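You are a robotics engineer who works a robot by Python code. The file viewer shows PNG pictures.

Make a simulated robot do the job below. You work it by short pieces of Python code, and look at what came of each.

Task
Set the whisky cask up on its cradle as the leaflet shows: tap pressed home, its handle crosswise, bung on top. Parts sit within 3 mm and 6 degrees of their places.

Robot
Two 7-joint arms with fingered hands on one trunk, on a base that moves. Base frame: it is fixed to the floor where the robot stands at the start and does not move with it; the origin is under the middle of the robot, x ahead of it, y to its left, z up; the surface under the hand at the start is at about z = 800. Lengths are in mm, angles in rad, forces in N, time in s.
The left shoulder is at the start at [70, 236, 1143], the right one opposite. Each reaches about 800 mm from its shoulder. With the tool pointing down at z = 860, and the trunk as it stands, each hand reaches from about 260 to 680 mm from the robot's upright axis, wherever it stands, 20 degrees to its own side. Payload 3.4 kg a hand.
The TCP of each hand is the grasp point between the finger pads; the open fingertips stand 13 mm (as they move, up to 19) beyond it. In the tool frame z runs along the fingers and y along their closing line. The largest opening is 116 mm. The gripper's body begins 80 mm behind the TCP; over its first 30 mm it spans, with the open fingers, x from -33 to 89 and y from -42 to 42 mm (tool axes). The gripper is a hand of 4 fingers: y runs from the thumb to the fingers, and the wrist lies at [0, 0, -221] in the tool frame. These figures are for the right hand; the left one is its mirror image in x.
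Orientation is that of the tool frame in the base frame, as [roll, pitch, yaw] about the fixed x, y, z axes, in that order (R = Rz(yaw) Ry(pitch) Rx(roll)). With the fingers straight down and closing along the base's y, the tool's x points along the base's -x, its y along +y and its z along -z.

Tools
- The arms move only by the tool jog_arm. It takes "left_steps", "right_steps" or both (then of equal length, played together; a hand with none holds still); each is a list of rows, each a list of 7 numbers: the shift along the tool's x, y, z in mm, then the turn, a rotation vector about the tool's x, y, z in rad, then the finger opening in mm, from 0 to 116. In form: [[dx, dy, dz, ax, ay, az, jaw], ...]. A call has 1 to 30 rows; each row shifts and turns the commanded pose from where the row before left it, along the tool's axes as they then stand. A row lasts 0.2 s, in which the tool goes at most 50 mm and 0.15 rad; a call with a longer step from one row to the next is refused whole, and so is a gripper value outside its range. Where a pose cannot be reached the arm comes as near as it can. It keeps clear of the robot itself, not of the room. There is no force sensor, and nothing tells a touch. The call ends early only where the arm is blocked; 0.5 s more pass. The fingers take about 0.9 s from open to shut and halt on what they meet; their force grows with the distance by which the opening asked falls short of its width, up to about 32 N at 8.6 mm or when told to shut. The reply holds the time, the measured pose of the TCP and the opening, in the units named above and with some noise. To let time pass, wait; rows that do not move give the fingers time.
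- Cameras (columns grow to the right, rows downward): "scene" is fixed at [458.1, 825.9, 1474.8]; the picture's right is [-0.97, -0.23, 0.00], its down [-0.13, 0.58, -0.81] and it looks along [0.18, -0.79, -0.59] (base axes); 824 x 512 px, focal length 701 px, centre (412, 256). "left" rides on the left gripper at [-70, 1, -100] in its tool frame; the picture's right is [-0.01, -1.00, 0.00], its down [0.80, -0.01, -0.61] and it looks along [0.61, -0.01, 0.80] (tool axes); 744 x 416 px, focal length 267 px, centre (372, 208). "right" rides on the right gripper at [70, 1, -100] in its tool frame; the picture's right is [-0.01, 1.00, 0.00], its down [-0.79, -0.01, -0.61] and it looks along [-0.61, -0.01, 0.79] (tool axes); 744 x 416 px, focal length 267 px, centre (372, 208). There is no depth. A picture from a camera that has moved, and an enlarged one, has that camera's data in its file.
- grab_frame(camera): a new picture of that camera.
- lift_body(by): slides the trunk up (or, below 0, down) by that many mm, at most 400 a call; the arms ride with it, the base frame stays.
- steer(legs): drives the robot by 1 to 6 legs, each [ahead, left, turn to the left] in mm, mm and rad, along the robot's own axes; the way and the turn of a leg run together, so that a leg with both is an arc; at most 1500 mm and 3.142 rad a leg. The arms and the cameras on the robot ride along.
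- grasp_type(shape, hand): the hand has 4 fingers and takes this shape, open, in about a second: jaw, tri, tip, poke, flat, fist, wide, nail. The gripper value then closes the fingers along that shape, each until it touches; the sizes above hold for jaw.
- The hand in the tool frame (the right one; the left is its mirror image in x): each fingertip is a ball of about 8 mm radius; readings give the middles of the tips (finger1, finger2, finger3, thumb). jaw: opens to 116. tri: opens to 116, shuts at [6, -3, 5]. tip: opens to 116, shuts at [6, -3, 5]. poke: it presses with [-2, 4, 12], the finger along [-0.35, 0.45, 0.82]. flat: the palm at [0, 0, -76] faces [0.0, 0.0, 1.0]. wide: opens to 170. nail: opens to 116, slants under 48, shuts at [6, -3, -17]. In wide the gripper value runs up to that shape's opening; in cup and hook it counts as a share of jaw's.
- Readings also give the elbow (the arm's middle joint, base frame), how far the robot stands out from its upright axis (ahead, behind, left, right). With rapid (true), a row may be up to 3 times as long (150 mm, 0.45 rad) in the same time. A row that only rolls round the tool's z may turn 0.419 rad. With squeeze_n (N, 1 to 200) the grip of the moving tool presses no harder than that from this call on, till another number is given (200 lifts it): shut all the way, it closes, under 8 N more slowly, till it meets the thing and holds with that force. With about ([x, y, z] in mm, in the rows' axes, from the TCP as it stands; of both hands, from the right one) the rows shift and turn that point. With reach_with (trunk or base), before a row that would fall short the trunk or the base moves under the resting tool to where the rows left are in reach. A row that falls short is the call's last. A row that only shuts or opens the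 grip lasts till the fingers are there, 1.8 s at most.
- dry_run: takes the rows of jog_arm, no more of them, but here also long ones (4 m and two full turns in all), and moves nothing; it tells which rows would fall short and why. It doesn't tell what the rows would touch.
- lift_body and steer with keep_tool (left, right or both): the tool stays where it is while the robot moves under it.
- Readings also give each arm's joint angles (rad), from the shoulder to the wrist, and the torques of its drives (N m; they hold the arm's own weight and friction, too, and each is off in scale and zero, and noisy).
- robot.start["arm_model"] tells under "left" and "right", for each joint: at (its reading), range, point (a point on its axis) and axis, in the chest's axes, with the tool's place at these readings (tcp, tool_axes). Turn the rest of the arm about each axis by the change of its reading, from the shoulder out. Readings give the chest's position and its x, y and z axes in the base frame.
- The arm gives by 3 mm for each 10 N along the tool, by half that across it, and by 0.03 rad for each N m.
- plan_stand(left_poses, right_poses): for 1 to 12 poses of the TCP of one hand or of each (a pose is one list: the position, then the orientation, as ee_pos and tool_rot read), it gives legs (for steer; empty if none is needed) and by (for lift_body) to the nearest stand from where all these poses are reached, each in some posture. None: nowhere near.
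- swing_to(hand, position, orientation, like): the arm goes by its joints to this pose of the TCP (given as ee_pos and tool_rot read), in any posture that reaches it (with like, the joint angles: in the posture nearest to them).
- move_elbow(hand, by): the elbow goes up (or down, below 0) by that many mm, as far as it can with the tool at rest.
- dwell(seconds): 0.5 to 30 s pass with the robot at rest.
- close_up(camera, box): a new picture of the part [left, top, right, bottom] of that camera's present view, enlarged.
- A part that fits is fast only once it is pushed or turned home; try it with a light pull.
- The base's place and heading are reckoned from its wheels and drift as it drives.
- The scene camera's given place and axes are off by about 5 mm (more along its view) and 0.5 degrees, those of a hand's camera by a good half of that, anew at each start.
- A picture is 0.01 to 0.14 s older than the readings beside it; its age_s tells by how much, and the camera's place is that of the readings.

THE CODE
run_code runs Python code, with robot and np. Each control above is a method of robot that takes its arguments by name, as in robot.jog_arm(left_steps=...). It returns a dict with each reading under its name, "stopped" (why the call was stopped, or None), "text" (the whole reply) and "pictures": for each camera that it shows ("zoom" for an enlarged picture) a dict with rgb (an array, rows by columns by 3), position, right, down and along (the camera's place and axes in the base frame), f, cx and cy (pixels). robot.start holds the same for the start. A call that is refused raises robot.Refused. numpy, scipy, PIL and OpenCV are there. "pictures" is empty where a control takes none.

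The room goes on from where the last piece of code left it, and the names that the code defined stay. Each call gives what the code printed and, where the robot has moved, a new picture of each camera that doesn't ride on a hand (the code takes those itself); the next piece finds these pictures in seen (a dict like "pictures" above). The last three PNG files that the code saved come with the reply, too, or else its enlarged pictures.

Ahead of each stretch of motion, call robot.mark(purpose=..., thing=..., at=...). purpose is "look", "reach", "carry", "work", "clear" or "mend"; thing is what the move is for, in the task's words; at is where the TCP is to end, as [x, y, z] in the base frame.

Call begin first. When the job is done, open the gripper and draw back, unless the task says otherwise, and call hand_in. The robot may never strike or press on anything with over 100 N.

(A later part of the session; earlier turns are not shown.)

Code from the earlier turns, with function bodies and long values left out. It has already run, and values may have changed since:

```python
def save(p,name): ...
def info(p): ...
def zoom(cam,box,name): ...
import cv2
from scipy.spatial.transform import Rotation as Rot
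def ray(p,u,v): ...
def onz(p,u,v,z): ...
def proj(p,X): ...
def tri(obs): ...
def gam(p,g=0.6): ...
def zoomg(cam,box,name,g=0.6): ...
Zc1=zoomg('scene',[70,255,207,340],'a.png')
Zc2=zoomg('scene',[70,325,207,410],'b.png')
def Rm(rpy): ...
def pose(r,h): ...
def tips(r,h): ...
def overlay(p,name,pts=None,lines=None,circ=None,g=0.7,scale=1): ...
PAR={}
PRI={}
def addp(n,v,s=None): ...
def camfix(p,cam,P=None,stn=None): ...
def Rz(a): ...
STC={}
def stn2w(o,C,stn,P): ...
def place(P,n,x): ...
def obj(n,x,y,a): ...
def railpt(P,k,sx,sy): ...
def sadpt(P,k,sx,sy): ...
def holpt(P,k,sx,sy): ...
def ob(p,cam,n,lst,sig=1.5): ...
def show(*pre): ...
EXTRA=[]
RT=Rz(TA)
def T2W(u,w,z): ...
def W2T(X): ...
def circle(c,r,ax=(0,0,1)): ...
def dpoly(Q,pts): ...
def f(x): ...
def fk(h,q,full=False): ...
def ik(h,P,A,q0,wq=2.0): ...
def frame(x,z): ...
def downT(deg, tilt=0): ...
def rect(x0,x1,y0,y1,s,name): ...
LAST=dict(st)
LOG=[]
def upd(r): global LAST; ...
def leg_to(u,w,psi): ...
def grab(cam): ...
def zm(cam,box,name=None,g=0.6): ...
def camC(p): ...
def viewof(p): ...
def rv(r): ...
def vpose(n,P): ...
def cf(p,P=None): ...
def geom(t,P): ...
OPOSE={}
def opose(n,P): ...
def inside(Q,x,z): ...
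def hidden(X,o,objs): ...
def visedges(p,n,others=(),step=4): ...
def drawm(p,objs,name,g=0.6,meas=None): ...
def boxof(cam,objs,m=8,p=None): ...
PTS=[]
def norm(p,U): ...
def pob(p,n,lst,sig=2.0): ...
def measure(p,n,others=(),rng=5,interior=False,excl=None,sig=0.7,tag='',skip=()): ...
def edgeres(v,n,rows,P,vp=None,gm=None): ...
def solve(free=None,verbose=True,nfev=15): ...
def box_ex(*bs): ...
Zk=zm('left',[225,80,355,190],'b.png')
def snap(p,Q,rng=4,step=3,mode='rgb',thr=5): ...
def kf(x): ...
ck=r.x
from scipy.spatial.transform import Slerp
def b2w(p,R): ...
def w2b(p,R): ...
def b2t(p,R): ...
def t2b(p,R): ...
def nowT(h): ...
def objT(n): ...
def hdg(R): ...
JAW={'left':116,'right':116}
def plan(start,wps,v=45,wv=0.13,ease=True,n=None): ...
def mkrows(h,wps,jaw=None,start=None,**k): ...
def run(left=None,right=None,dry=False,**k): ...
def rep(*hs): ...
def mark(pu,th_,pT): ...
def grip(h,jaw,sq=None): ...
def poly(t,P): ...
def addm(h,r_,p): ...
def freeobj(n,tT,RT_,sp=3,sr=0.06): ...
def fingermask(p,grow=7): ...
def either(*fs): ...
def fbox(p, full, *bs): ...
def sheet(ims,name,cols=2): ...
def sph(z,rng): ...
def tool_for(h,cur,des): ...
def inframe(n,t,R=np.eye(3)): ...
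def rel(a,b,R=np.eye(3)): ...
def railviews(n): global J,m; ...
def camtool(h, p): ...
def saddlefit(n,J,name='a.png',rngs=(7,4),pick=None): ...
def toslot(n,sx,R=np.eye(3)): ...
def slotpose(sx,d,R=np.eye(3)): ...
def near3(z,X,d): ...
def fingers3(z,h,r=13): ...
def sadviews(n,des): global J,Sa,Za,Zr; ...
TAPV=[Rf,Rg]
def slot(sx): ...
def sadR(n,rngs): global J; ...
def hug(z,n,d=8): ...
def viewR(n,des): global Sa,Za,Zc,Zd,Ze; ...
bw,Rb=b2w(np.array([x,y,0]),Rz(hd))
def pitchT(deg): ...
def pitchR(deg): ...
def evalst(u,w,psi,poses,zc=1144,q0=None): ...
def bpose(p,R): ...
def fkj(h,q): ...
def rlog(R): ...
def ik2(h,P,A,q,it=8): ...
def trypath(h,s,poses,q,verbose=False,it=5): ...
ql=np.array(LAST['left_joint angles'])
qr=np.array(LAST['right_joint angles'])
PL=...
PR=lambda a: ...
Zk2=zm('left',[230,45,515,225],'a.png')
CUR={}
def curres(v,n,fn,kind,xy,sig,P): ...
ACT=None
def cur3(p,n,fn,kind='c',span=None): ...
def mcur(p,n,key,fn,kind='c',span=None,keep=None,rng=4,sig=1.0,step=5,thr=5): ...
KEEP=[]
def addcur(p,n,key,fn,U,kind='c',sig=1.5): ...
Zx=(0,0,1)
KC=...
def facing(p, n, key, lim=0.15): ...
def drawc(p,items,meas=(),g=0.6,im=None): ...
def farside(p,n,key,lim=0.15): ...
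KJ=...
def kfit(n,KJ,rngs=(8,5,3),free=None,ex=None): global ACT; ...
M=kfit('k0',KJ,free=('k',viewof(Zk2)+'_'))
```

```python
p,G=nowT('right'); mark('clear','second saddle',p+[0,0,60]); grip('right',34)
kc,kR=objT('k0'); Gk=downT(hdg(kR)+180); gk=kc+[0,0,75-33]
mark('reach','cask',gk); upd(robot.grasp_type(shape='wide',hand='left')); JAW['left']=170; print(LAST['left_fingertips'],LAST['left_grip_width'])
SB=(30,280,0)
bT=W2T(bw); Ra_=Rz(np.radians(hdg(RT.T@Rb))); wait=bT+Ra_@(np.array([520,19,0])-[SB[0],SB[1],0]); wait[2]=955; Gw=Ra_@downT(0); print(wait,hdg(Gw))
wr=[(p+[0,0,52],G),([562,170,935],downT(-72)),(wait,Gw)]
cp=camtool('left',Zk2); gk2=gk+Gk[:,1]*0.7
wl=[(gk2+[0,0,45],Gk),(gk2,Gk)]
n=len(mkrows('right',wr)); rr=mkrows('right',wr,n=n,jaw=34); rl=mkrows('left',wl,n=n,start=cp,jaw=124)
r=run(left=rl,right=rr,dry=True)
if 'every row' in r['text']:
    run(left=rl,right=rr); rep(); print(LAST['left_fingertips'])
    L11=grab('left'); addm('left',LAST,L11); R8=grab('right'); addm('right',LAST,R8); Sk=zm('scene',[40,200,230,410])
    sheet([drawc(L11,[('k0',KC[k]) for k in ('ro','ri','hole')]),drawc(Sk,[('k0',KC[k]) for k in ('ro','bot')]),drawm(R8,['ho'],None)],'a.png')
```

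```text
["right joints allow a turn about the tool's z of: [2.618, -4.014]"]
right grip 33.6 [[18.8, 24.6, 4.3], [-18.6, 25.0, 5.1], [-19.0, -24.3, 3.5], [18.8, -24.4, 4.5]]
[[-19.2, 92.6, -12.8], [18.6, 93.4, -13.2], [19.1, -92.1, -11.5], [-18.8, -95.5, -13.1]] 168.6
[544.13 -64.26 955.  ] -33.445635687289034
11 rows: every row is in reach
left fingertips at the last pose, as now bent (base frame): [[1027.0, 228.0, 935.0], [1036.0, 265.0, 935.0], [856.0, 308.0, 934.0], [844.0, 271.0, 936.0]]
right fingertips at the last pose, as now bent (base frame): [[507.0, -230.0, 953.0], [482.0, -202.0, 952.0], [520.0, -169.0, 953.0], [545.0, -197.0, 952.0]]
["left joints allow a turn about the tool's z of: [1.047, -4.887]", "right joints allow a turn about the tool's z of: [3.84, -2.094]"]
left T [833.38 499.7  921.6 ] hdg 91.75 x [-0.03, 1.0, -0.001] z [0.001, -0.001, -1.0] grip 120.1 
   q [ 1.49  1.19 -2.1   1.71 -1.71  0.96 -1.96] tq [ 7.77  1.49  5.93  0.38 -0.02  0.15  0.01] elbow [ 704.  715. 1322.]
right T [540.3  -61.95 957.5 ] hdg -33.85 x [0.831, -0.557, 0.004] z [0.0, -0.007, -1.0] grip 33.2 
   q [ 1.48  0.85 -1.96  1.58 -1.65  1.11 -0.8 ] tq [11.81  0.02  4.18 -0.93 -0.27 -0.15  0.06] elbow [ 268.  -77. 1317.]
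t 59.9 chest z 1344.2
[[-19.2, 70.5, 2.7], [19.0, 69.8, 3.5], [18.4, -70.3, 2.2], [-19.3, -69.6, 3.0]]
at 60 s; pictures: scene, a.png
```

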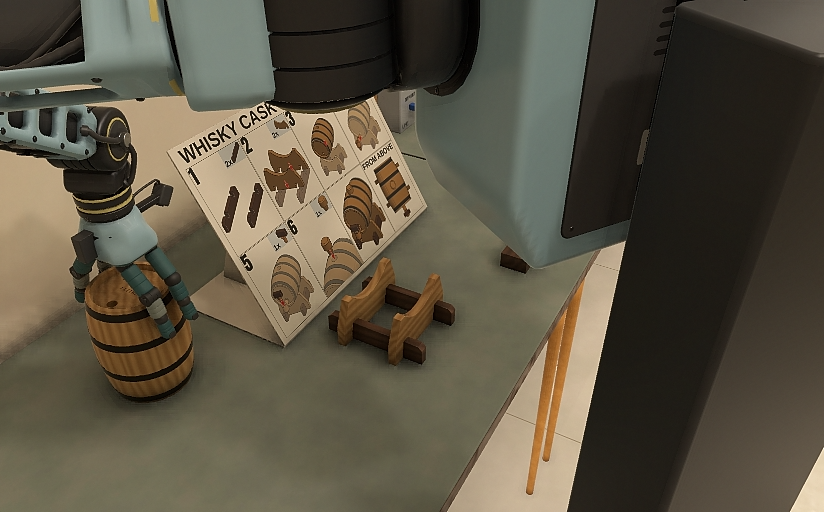

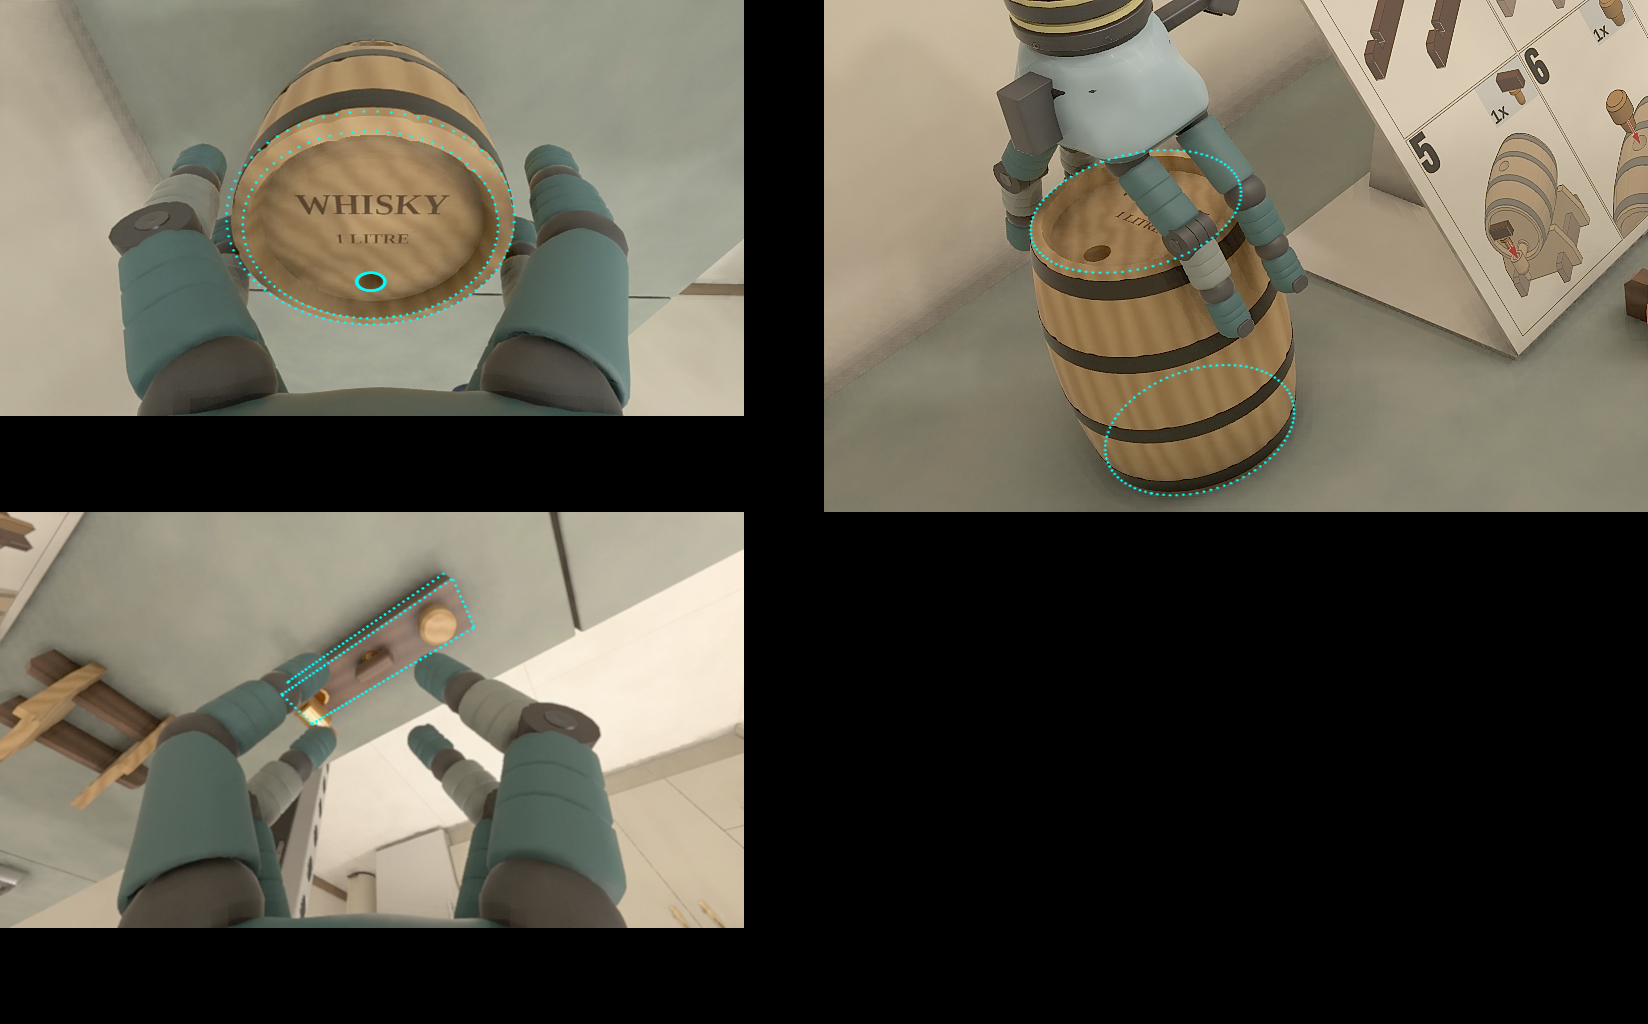

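```python
for a,b in (('r7','r5'),('r8','r6'),('s3','s1'),('s4','s2')): obj(a,PAR[b+'_x'],PAR[b+'_y'],PAR[b+'_a'])
CR=['r7','r8','s3','s4']
Sa=zm('scene',[322,252,459,337]); Sb=zm('scene',[322,285,459,370]); Rc=zm('right',[0,130,200,300]); Rh=zm('right',[330,50,500,185]); TAPV.append(Rh)
J=[(z,k,None) for z in (Sa,Sb) for k in CR]+[(Rc,k,fingers3(Rc,'right',16)) for k in CR]+[(Rh,'ho',fingermask(Rh))]
for rng in (6,4):
    m=[measure(z,k,others=[o for o in CR if o!=k],rng=rng,excl=ex) for z,k,ex in J]; ACT=[]; solve(free=('r7','r8','s3','s4',viewof(Rc)+'_'),verbose=rng==4); ACT=None
for k in CR: print(k,objT(k)[0],hdg(objT(k)[1]))
sheet([drawm(Sa,CR,None),drawm(Rc,CR,None),gam(Rh)],'a.png')
mark('reach','cask',gk); grip('left',0,sq=200); rep('left')
L12=grab('left'); Sk=zm('scene',[40,200,230,410]); sheet([drawc(L12,[('k0',KC[k]) for k in ('ro','ri','hole')]),drawc(Sk,[('k0',KC[k]) for k in ('ro','bot')])],'b.png')
```

```text
rms 0.37 [('v2', 'r7', 17, 0.09), ('v2', 'r8', 40, 0.08), ('v2', 's3', 36, 0.2), ('v2', 's4', 32, 0.09), ('v2', 'r7', 39, 0.08), ('v2', 'r8', 34, 0.09), ('v2', 's3', 33, 0.19), ('v2', 's4', 40, 0.09), ('v34', 'r7', 22, 0.29), ('v34', 'r8', 26, 0.12), ('v34', 's3', 28, 0.5), ('v34', 's4', 19, 0.32), ('v34', 'ho', 16, 0.36)]
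r7 [609.82 304.83 805.3 ] 0.6205827550570321
r8 [610.68 214.82 805.3 ] 0.6339930754363313
s3 [650.6  260.36 805.3 ] 90.56839998209468
s4 [570.35 259.13 805.3 ] 90.56984366345333
["left joints allow a turn about the tool's z of: [1.047, -4.887]"]
left grip 95.3 [[-18.3, 56.6, 4.4], [19.1, 57.5, 4.9], [19.0, -55.9, 5.2], [-18.7, -54.8, 4.2]]
left T [833.06 499.72 921.7 ] hdg 91.69 x [-0.029, 1.0, -0.001] z [-0.001, -0.001, -1.0] grip 95.3 
   q [ 1.49  1.19 -2.1   1.71 -1.7   0.96 -1.96] tq [ 8.38  0.73  6.3  -0.43 -0.06  0.14  0.05] elbow [ 704.  715. 1322.]
t 61.4 chest z 1344.2
at 61 s; pictures: scene, a.png, b.png
```

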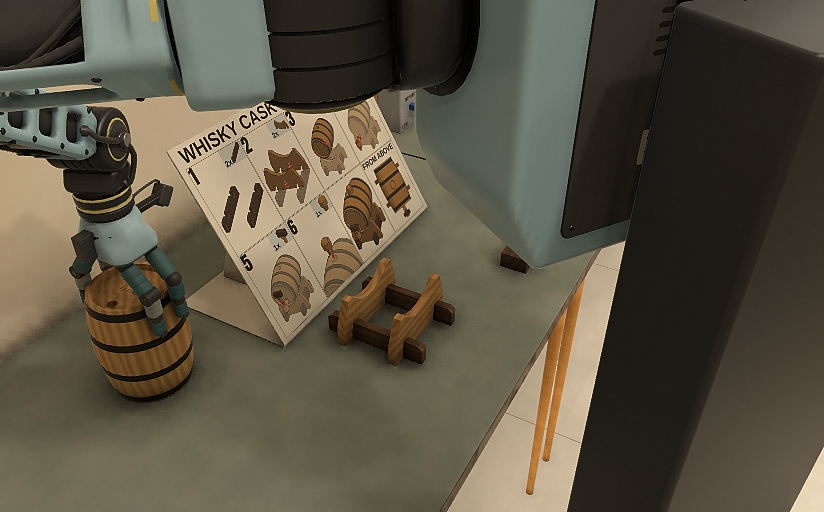

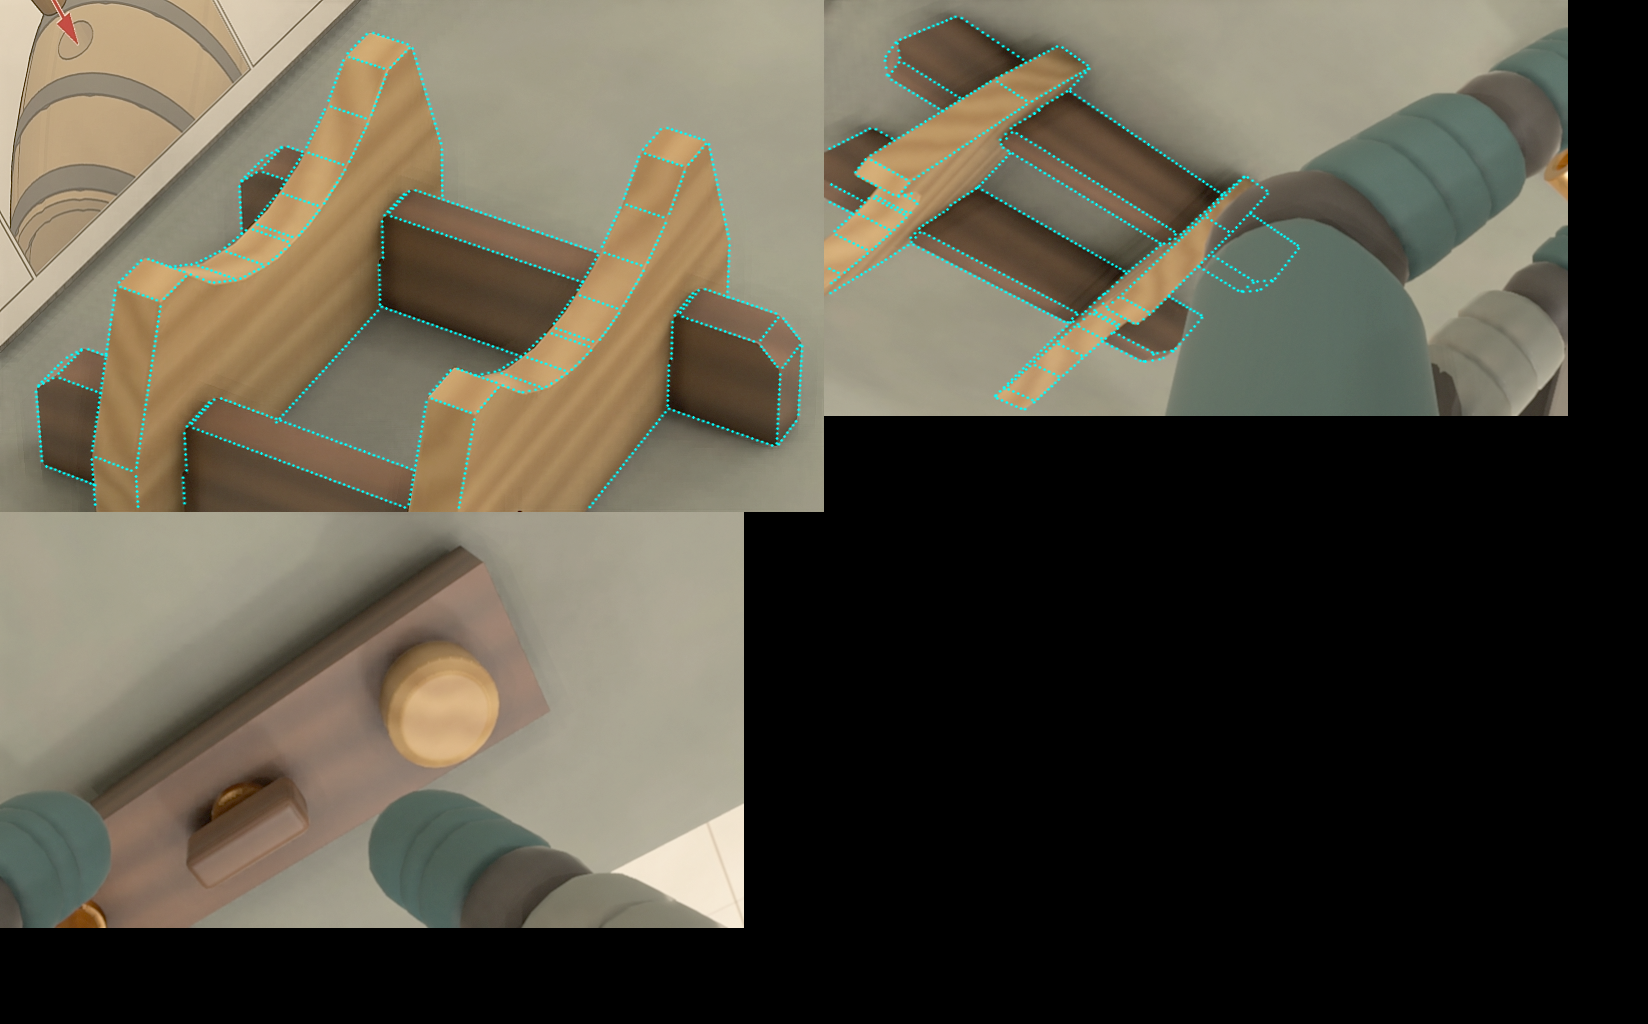

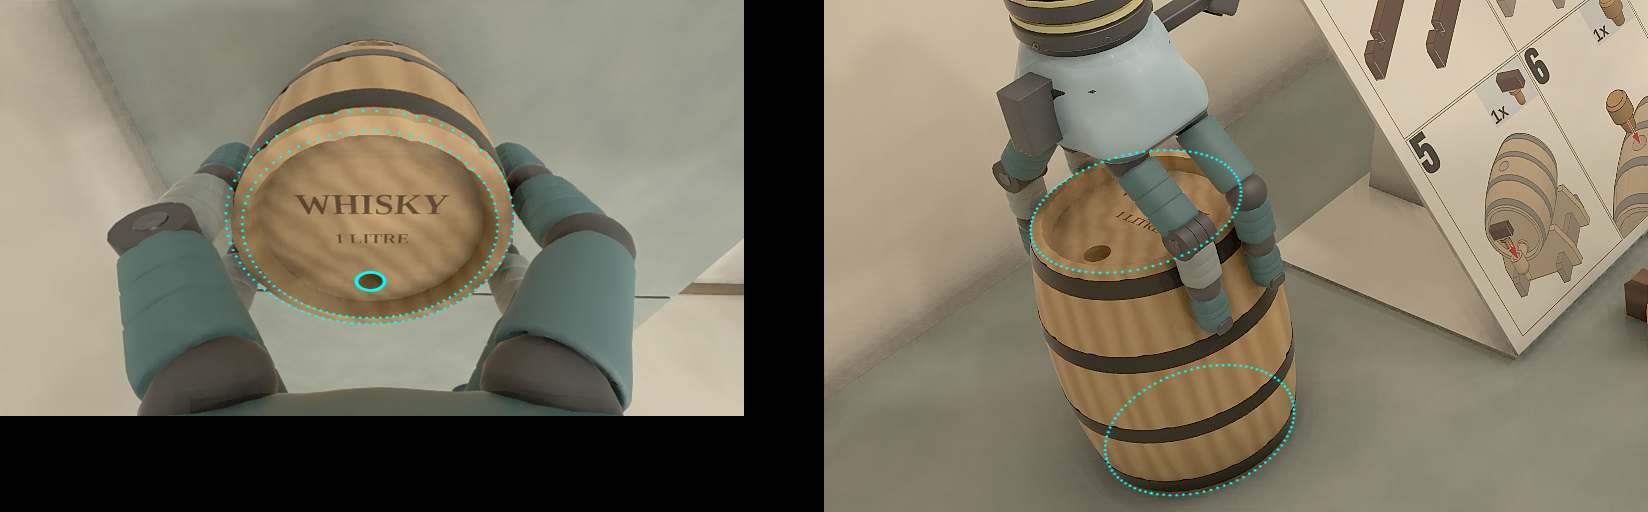

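```python
cc=(objT('s3')[0]+objT('s4')[0])/2; print(cc)
p,G=nowT('left'); mark('carry','cask',cc+[-42,0,103]); run(left=mkrows('left',[(p+[0,4,48],G)],jaw=0,v=20)); rep('left'); print(LAST['left_fingertips'])
L13=grab('left'); sheet([gam(L12),gam(L13)],'a.png')
```

```text
[610.47 259.75 805.3 ]
["left joints allow a turn about the tool's z of: [1.047, -4.887]"]
left T [834.46 503.72 971.2 ] hdg 91.75 x [-0.03, 1.0, -0.002] z [0.001, -0.002, -1.0] grip 94.6 
   q [ 1.58  1.28 -2.05  1.81 -1.69  1.1  -1.98] tq [ 8.95 -0.16  7.57  0.68 -0.09  0.09  0.04] elbow [ 692.  738. 1333.]
t 63.0 chest z 1344.7
[[-18.3, 56.6, 4.4], [19.1, 57.5, 4.9], [18.9, -55.6, 4.8], [-18.6, -54.2, 4.1]]
at 63 s; pictures: scene, a.png
```

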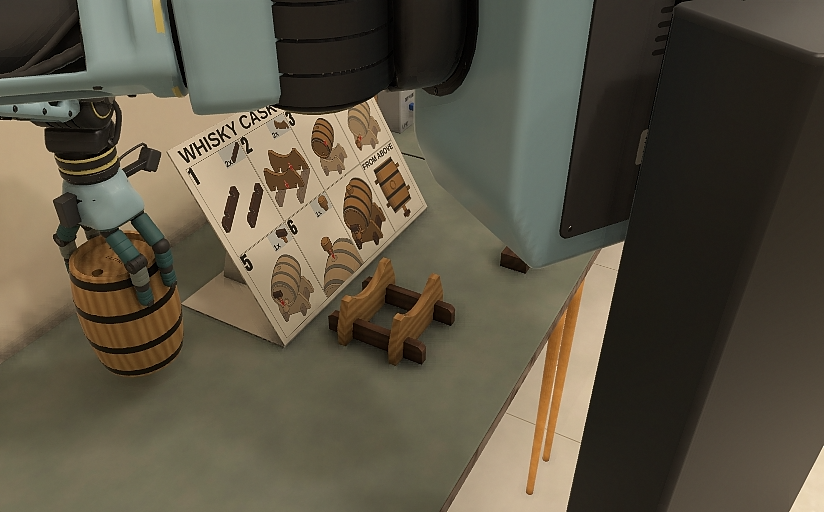

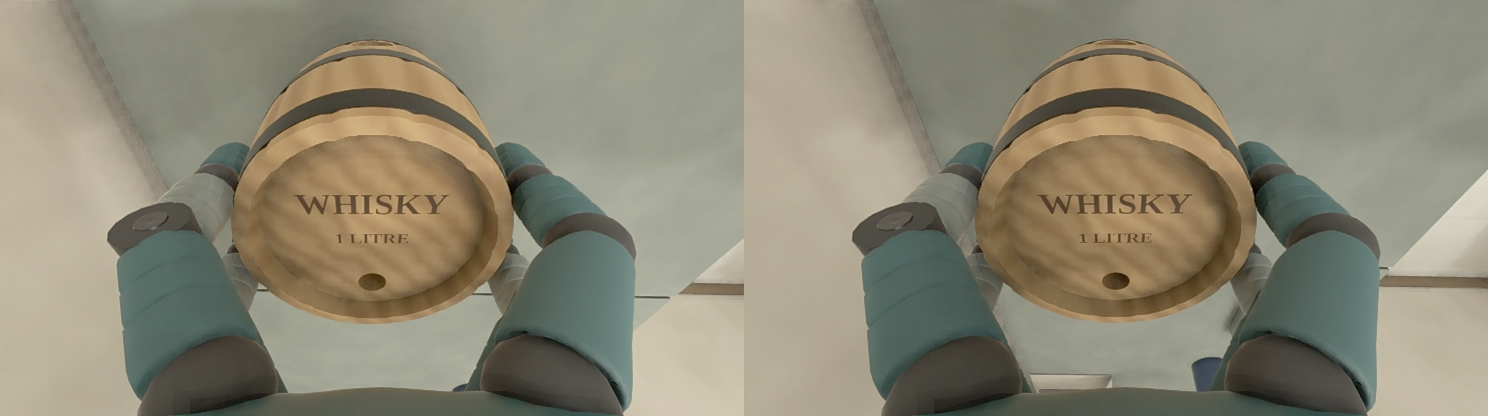

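```python
def leg_to(u,w,psi):
    x,y,hd=LAST['robot x, y, heading']; pb,Rb_=t2b([u,w,0],Rz(np.radians(psi))); d=Rz(-hd)@(pb-[x,y,0]); a=np.arctan2(Rb_[1,0],Rb_[0,0])-hd
    k=(a/2)/np.sin(a/2) if abs(a)>1e-6 else 1; d=k*Rz(-a/2)@d
    return [float(d[0]),float(d[1]),float(a)]
lg=leg_to(*SB); print(lg); upd(robot.steer(legs=[lg]))
STC[2]=STC[1]; addp('st2_x',PAR['st1_x'],12);addp('st2_y',PAR['st1_y'],12);addp('st2_a',PAR['st1_a'],0.02); STN=2
rep(); x,y,hd=LAST['robot x, y, heading']; q_=b2t([x,y,0],Rz(hd)); print(q_[0],hdg(q_[1]))
R9=grab('right'); addm('right',LAST,R9); drawm(R9,['ho']+CR,'a.png');
```

```text
[-200.09525113856967, -212.19195057465308, 0.5837364631657103]
left T [451.   649.42 970.  ] hdg 124.86 x [-0.572, 0.821, -0.003] z [0.0, -0.003, -1.0] grip 94.6 
   q [ 1.57  1.28 -2.05  1.81 -1.69  1.1  -1.97] tq [ 9.71  0.71  7.7   0.63 -0.07  0.2   0.04] elbow [ 204.  768. 1335.]
right T [517.29  15.84 955.6 ] hdg -0.62 x [1.0, -0.011, 0.005] z [0.005, -0.006, -1.0] grip 33.2 
   q [ 1.48  0.85 -1.96  1.58 -1.66  1.11 -0.8 ] tq [12.96  1.58  4.09 -0.21 -0.27 -0.11  0.03] elbow [ 293. -148. 1318.]
t 65.9 chest z 1344.9
[ 29.07 277.6    0.  ] -0.21408356970129466
at 66 s; pictures: scene, a.png
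```

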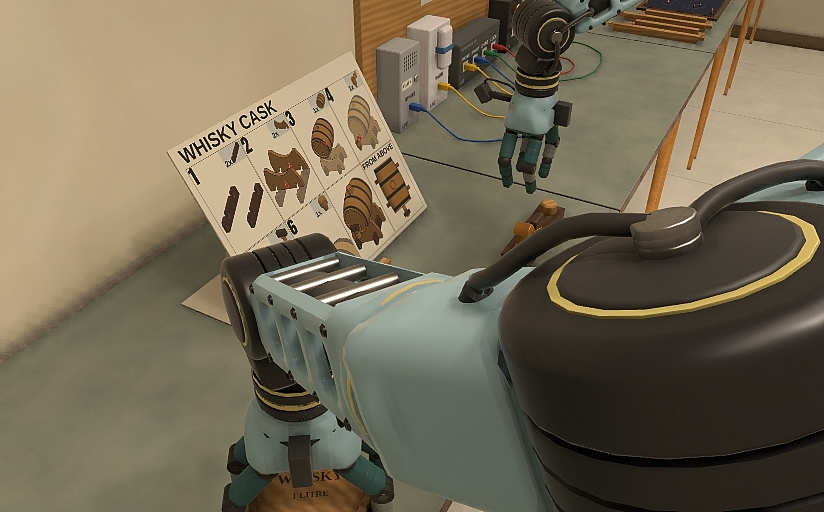

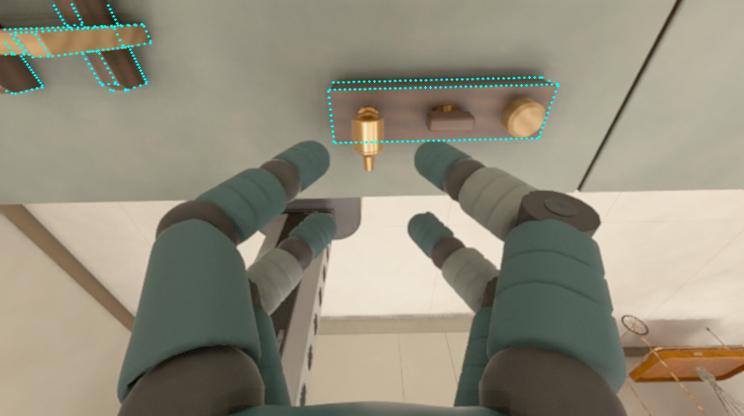

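```python
Rh=zm('right',[315,55,575,185]); Rc=zm('right',[0,0,190,110]); Rt1=zm('right',[330,95,490,180]); Rt2=zm('right',[410,80,570,160]); TAPV+=[Rt1,Rt2]
J=[(Rc,k,None) for k in ('r7','r8','s4')]+[(Rh,'ho',either(fingermask(Rh),box_ex((90,200,220,416))))]
for rng in (14,8,4):
    m=[measure(z,k,others=[o for o in CR if o!=k],rng=rng,excl=ex) for z,k,ex in J]; ACT=[]; solve(free=('st2',viewof(Rc)+'_'),verbose=rng==4); ACT=None
show('st'); sheet([drawm(Rh,['ho'],None),drawm(Rc,CR,None),gam(Rt1),gam(Rt2)],'a.png')
r=upd(robot.lift_body(by=-315,keep_tool='both')); rep(); print(r['text'][-400:])
```

```text
rms 0.44 [('v36', 'r7', 12, 0.3), ('v36', 'r8', 28, 0.22), ('v36', 's4', 37, 0.35), ('v36', 'ho', 24, 0.16)]
st1_x=-4.19±0.58, st1_y=-7.86±0.60, st1_a=-0.46±0.07, st2_x=-3.74±0.65, st2_y=-7.11±0.60, st2_a=-0.31±0.08
left T [450.29 650.19 970.2 ] hdg 125.01 x [-0.574, 0.819, -0.003] z [0.002, -0.002, -1.0] grip 94.7 
   q [ 2.12  1.3  -1.7   1.79 -1.33  1.93 -2.  ] tq [ 8.53 -3.88  7.91 -1.21 -0.04  0.15  0.01] elbow [ 188.  766. 1080.]
right T [518.43  17.25 956.6 ] hdg -0.46 x [1.0, -0.008, 0.005] z [0.005, -0.006, -1.0] grip 33.2 
   q [ 2.01  0.9  -1.71  1.62 -1.29  1.77 -0.84] tq [11.94 -2.06  4.52 -2.35 -0.17 -0.05 -0.01] elbow [ 272. -157. 1112.]
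t 71.7 chest z 1032.1
1.705, 1.616, -1.295, 1.772, -0.843]
right_joint torques: [11.94, -2.06, 4.52, -2.35, -0.17, -0.05, -0.01]
right_elbow: [225.6, -219.4, 1112.3]
trunk travel left (down, up): [-537.0, 403.0]
robot x, y, heading: [105.4, 263.0, -0.268]
stands out: [584.0, 263.0, 556.0, 500.0]
chest position: [108.8, 264.3, 1032.1]
chest axes: [[0.9637, -0.2671, -0.003], [0.2671, 0.9637, -0.0008], [0.0031, 0.0, 1.0]]
at 72 s; pictures: scene, a.png
```

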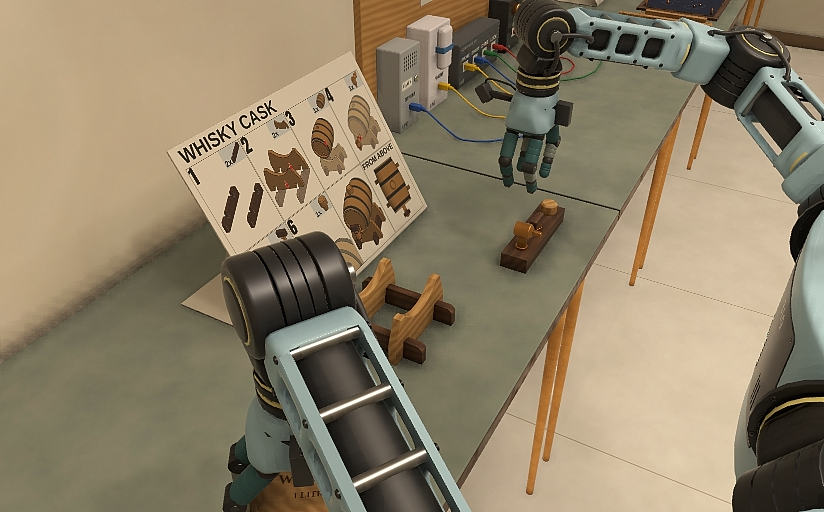

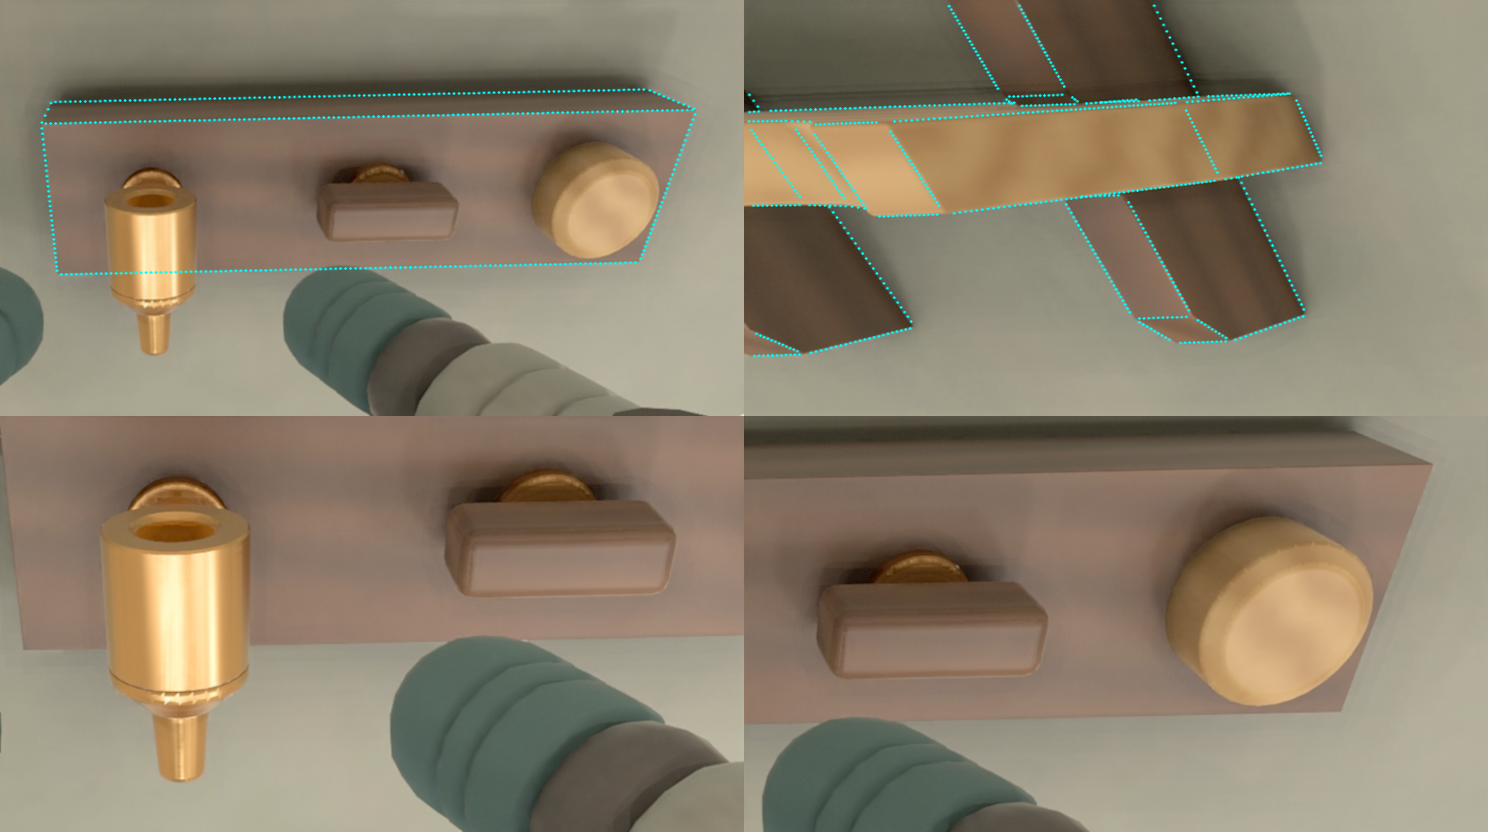

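```python
p,G=nowT('left'); ca=np.radians(0.6); Gp=Rz(ca)@pitchT(0); KZ=103.0
gp=cc+[0,0,KZ]-Gp[:,2]*42
sl=Slerp([0,1],Rot.from_matrix([G,Gp]))
wps=[([500,520,995],sl(0.42).as_matrix()),([550,370,985],sl(0.85).as_matrix()),(gp+[-3,12,45],Gp),(gp+[0,0,14],Gp)]
rows=mkrows('left',wps,jaw=0,v=35,wv=0.11); _,P_,R_=plan(nowT('left'),wps,v=35,wv=0.11)
surf=np.concatenate([circle([0,0,42+z],57-8*(z/75)**2)[::6] for z in (-75,-40,0,40,75)])
for P1,R1 in zip(P_,R_):
    X=P1+surf@R1.T; over=X[(X[:,1]<335)]; print(P1.round(),'low',X[:,2].min().round(),'umax',X[:,0].max().round(),'low over cradle',over[:,2].min().round() if len(over) else '')
r=run(left=rows+[[14,0,0,0,0,0,0],[0,0,-50,0,0,0,0]],dry=True)
```

```text
[450. 650. 970.] low 853.0 umax 507.0 low over cradle 
[454. 641. 973.] low 854.0 umax 513.0 low over cradle 
[461. 623. 979.] low 856.0 umax 526.0 low over cradle 
[468. 606. 984.] low 858.0 umax 542.0 low over cradle 
[475. 588. 988.] low 861.0 umax 557.0 low over cradle 
[482. 569. 991.] low 864.0 umax 573.0 low over cradle 
[489. 551. 993.] low 868.0 umax 587.0 low over cradle 
[496. 532. 995.] low 871.0 umax 601.0 low over cradle 
[503. 513. 995.] low 875.0 umax 614.0 low over cradle 
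[510. 494. 995.] low 878.0 umax 626.0 low over cradle 
[517. 475. 994.] low 883.0 umax 638.0 low over cradle 
[524. 456. 993.] low 888.0 umax 648.0 low over cradle 
[531. 437. 991.] low 894.0 umax 657.0 low over cradle 
[538. 416. 990.] low 899.0 umax 665.0 low over cradle 
[544. 393. 987.] low 906.0 umax 671.0 low over cradle 936.0
[550. 369. 985.] low 912.0 umax 675.0 low over cradle 921.0
[556. 336. 979.] low 913.0 umax 679.0 low over cradle 913.0
[561. 300. 969.] low 909.0 umax 681.0 low over cradle 909.0
[565. 273. 955.] low 898.0 umax 683.0 low over cradle 898.0
[568. 262. 935.] low 878.0 umax 685.0 low over cradle 878.0
[568. 259. 922.] low 866.0 umax 686.0 low over cradle 866.0
22 rows: every row is in reach
left fingertips at the last pose, as now bent (base frame): [[592.0, 170.0, 928.0], [592.0, 170.0, 890.0], [563.0, 62.0, 890.0], [563.0, 63.0, 928.0]]
at 72 s; pictures: scene
```

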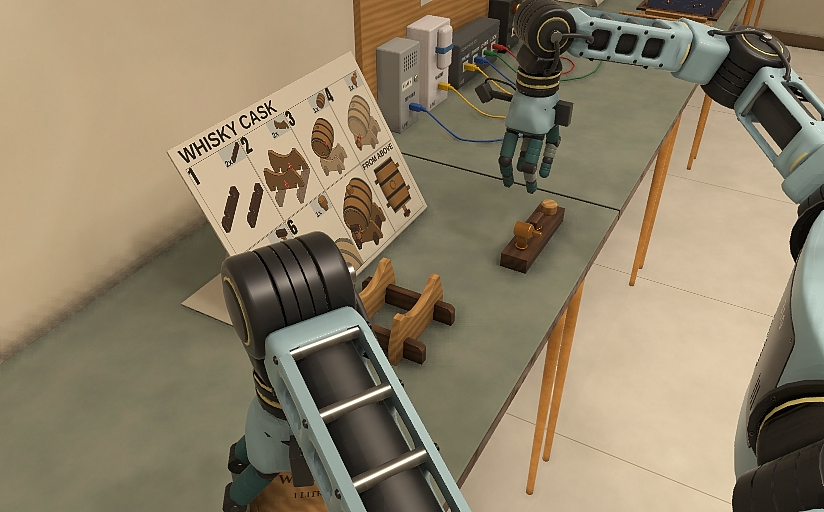

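```python
wps[-1]=(gp+[0,0,22],Gp); wps[-2]=(gp+[-3,14,50],Gp); rows=mkrows('left',wps,jaw=0,v=35,wv=0.11)
mark('carry','cask',gp); run(left=rows); rep('left'); print(LAST['left_fingertips'])
L14=grab('left'); addm('left',LAST,L14); p,G=camtool('left',L14)
KT=np.diag([-1,1,-1.])  # cask axes in the tool frame
freeobj('k1',p+G@[0,-0.5,42],G@KT,sp=5,sr=0.1)
Zk3=zm('left',[120,30,630,335]); Sk=zm('scene',[315,205,485,375]); R10=grab('right')
sheet([drawc(Zk3,[('k1',KC[k]) for k in ('ro','ri','hole','h1','h2')]),drawc(Sk,[('k1',KC[k]) for k in ('ro','bot','bung','h3','g3')]),gam(R10),gam(L14)],'a.png')
```

```text
["left joints allow a turn about the tool's z of: [1.396, -2.269]"]
left T [569.68 256.75 930.3 ] hdg 164.66 x [-0.008, 0.002, -1.0] z [1.0, 0.014, -0.008] grip 94.7 
   q [ 1.96  0.03 -2.18  1.96 -2.82  1.72  0.68] tq [13.2   3.21  6.86 -2.82 -1.83  1.5  -0.02] elbow [ 359.  494. 1118.]
t 76.5 chest z 1028.3
[[-18.3, 56.6, 4.4], [18.9, 57.1, 5.8], [18.9, -55.6, 4.8], [-18.6, -54.9, 4.6]]
at 76 s; pictures: scene, a.png
```

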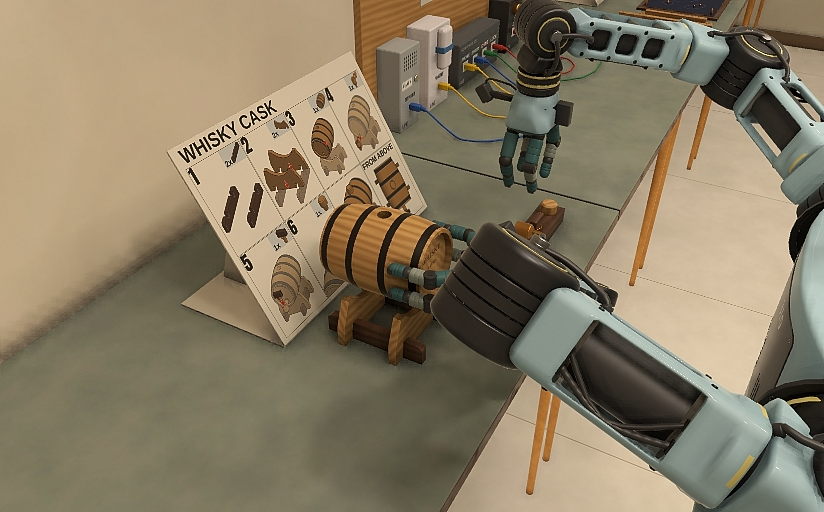

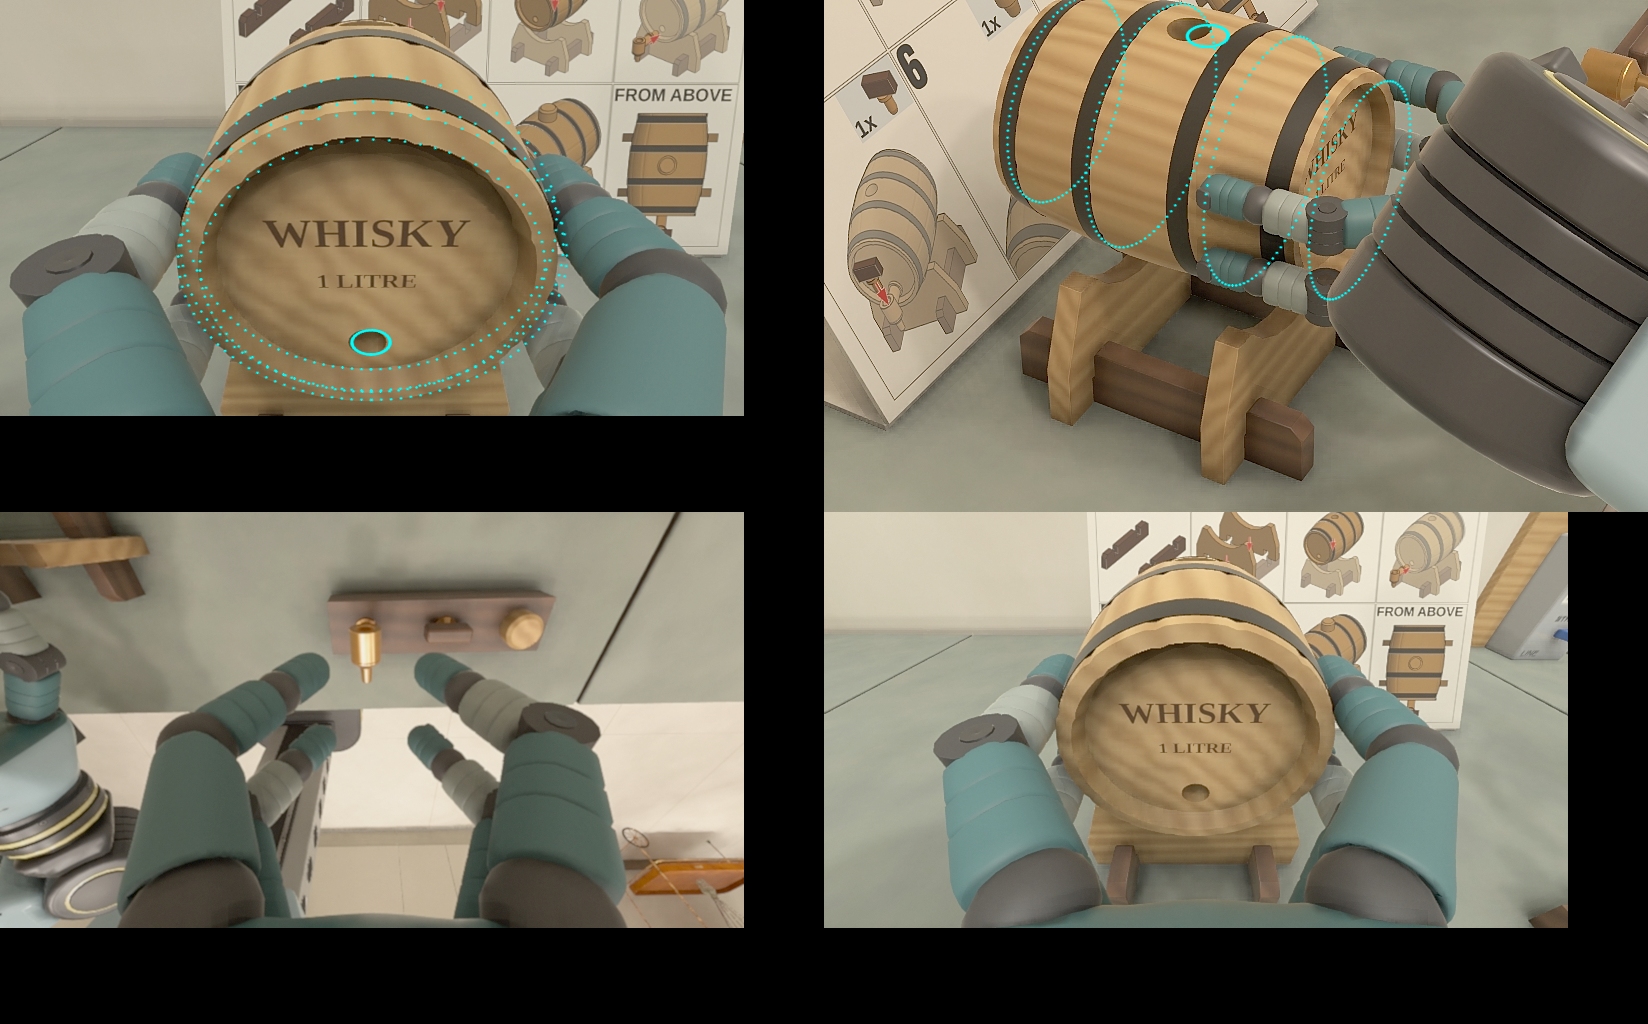

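```python
print(camtool('left',L14)[0],nowT('left')[0])
Zc_=zm('left',[245,290,500,405]); Sk2=zm('scene',[312,195,468,305]); v=viewof(Zc_)
for i in range(3): PRI[f'{v}_t{i}']=(0,3)
n0=len(PTS)
sheet([drawm(Zc_,CR,None),drawc(Sk2,[('k1',KC[k]) for k in ('ro','bot','bung','h3','g3')])],'a.png')
```

```text
[569.83 256.61 931.13] [569.68 256.75 930.3 ]
at 76 s; pictures: a.png
```

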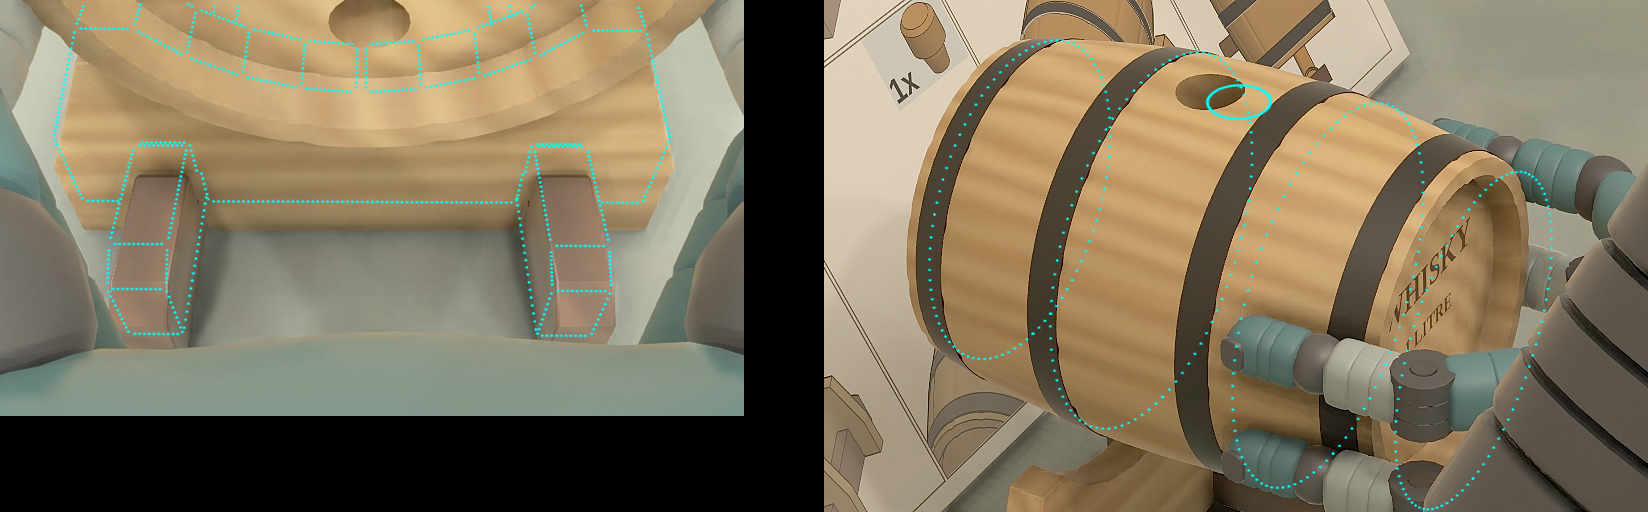

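```python
for i in range(3): PRI[f'{v}_t{i}']=(0,8); PRI[f'{v}_r{i}']=(0,0.006); PRI[f'k1_t{i}']=(0,10)
n0=len(PTS)
pob(Zc_,'s4',[('bot',1,1,82,229),('bot',-1,1,646,230)],3); pob(Zc_,'r7',[('bev0',-1,1,107,324)],4); pob(Zc_,'r8',[('bev0',-1,-1,615,326)],4)
ACT=[]; solve(free=(v+'_',)); del PTS[n0:]
J=[(Zc_,k,either(fingermask(Zc_),box_ex((0,0,744,60),(100,0,640,150),(0,335,744,416)))) for k in ('r7','r8','s4')]
for rng in (6,4):
    m=[measure(z,k,others=[o for o in CR if o!=k],rng=rng,excl=ex) for z,k,ex in J]; solve(free=(v+'_',))
ACT=None; show(v+'_'); p,G=camtool('left',L14); print(p,G[:,2])
freeobj('k1',p+G@[0,-0.5,42],G@KT,sp=5,sr=0.1)
KJ=[(Zk3,'ri',None),(Zk3,'hole',None),(Zk3,'h1','near'),(Zk3,'h2','near')]+[(Sk2,k,'near',fingers3(Sk2,'left',24)) for k in ('h2','h3','h4','g4','g3','g2','g1')]+[(Sk2,'bung',None)]
M=kfit('k1',KJ,rngs=(10,6,3),free=('k1_',v+'_'))
def ktoc(n):
    t,R=objT(n); C=Rz(ca); return C.T@(t-cc),np.degrees(Rot.from_matrix(C.T@R@(pitchT(0)@KT).T).as_rotvec())
print('cask to cradle',ktoc('k1')); p,G=camtool('left',L14); t,R=objT('k1'); print('in hand',G.T@(t-p),np.degrees(Rot.from_matrix(G.T@R@KT.T).as_rotvec()), 'tool',p)
for r_ in LOG[-4:]:
    for h in ('left','right'):
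        e,_=fk(h,r_[h+'_joint angles']); print(h,W2T(np.array(r_['chest position'])+np.array(r_['chest axes']).T@e-r_[h+'_ee_pos']),end=' ')
    print()
sheet([drawm(Zc_,CR,None),drawc(Sk2,[('k1',KC[k]) for k in ('ro','bot','bung')],M[id(Sk2)]),drawc(Zk3,[('k1',KC[k]) for k in ('ro','ri','hole')],M[id(Zk3)]),drawm(R10,['ho']+CR,None)],'a.png')
```

```text
rms 0.22 []
rms 0.59 [('v37', 'r7', 15, 0.26), ('v37', 'r8', 13, 0.1), ('v37', 's4', 32, 0.22)]
rms 0.6 [('v37', 'r7', 15, 0.39), ('v37', 'r8', 13, 0.06), ('v37', 's4', 32, 0.2)]
v37_t0=-0.73±0.52, v37_r0=0.05±0.19, v37_t1=-6.23±0.64, v37_r1=0.15±0.12, v37_t2=1.47±0.34, v37_r2=0.16±0.09
[574.87 257.11 935.23] [ 1.    0.01 -0.01]
cask to cradle (array([  7.64,  -0.71, 127.06]), array([0.1 , 2.05, 0.5 ]))
in hand [ 2.46  1.32 43.3 ] [-0.53  1.58  0.07] tool [574.86 257.36 935.17]
left [-2.4   1.66  0.49] right [-3.11  0.69  1.27] 
left [-2.68  0.67  0.71] right [-3.1   2.18  1.83] 
left [-3.6   0.62  2.71] right [-4.67  0.81  1.95] 
left [-2.4   0.33  0.8 ] right [-3.52 -0.51 -0.88]
at 76 s; pictures: a.png
```

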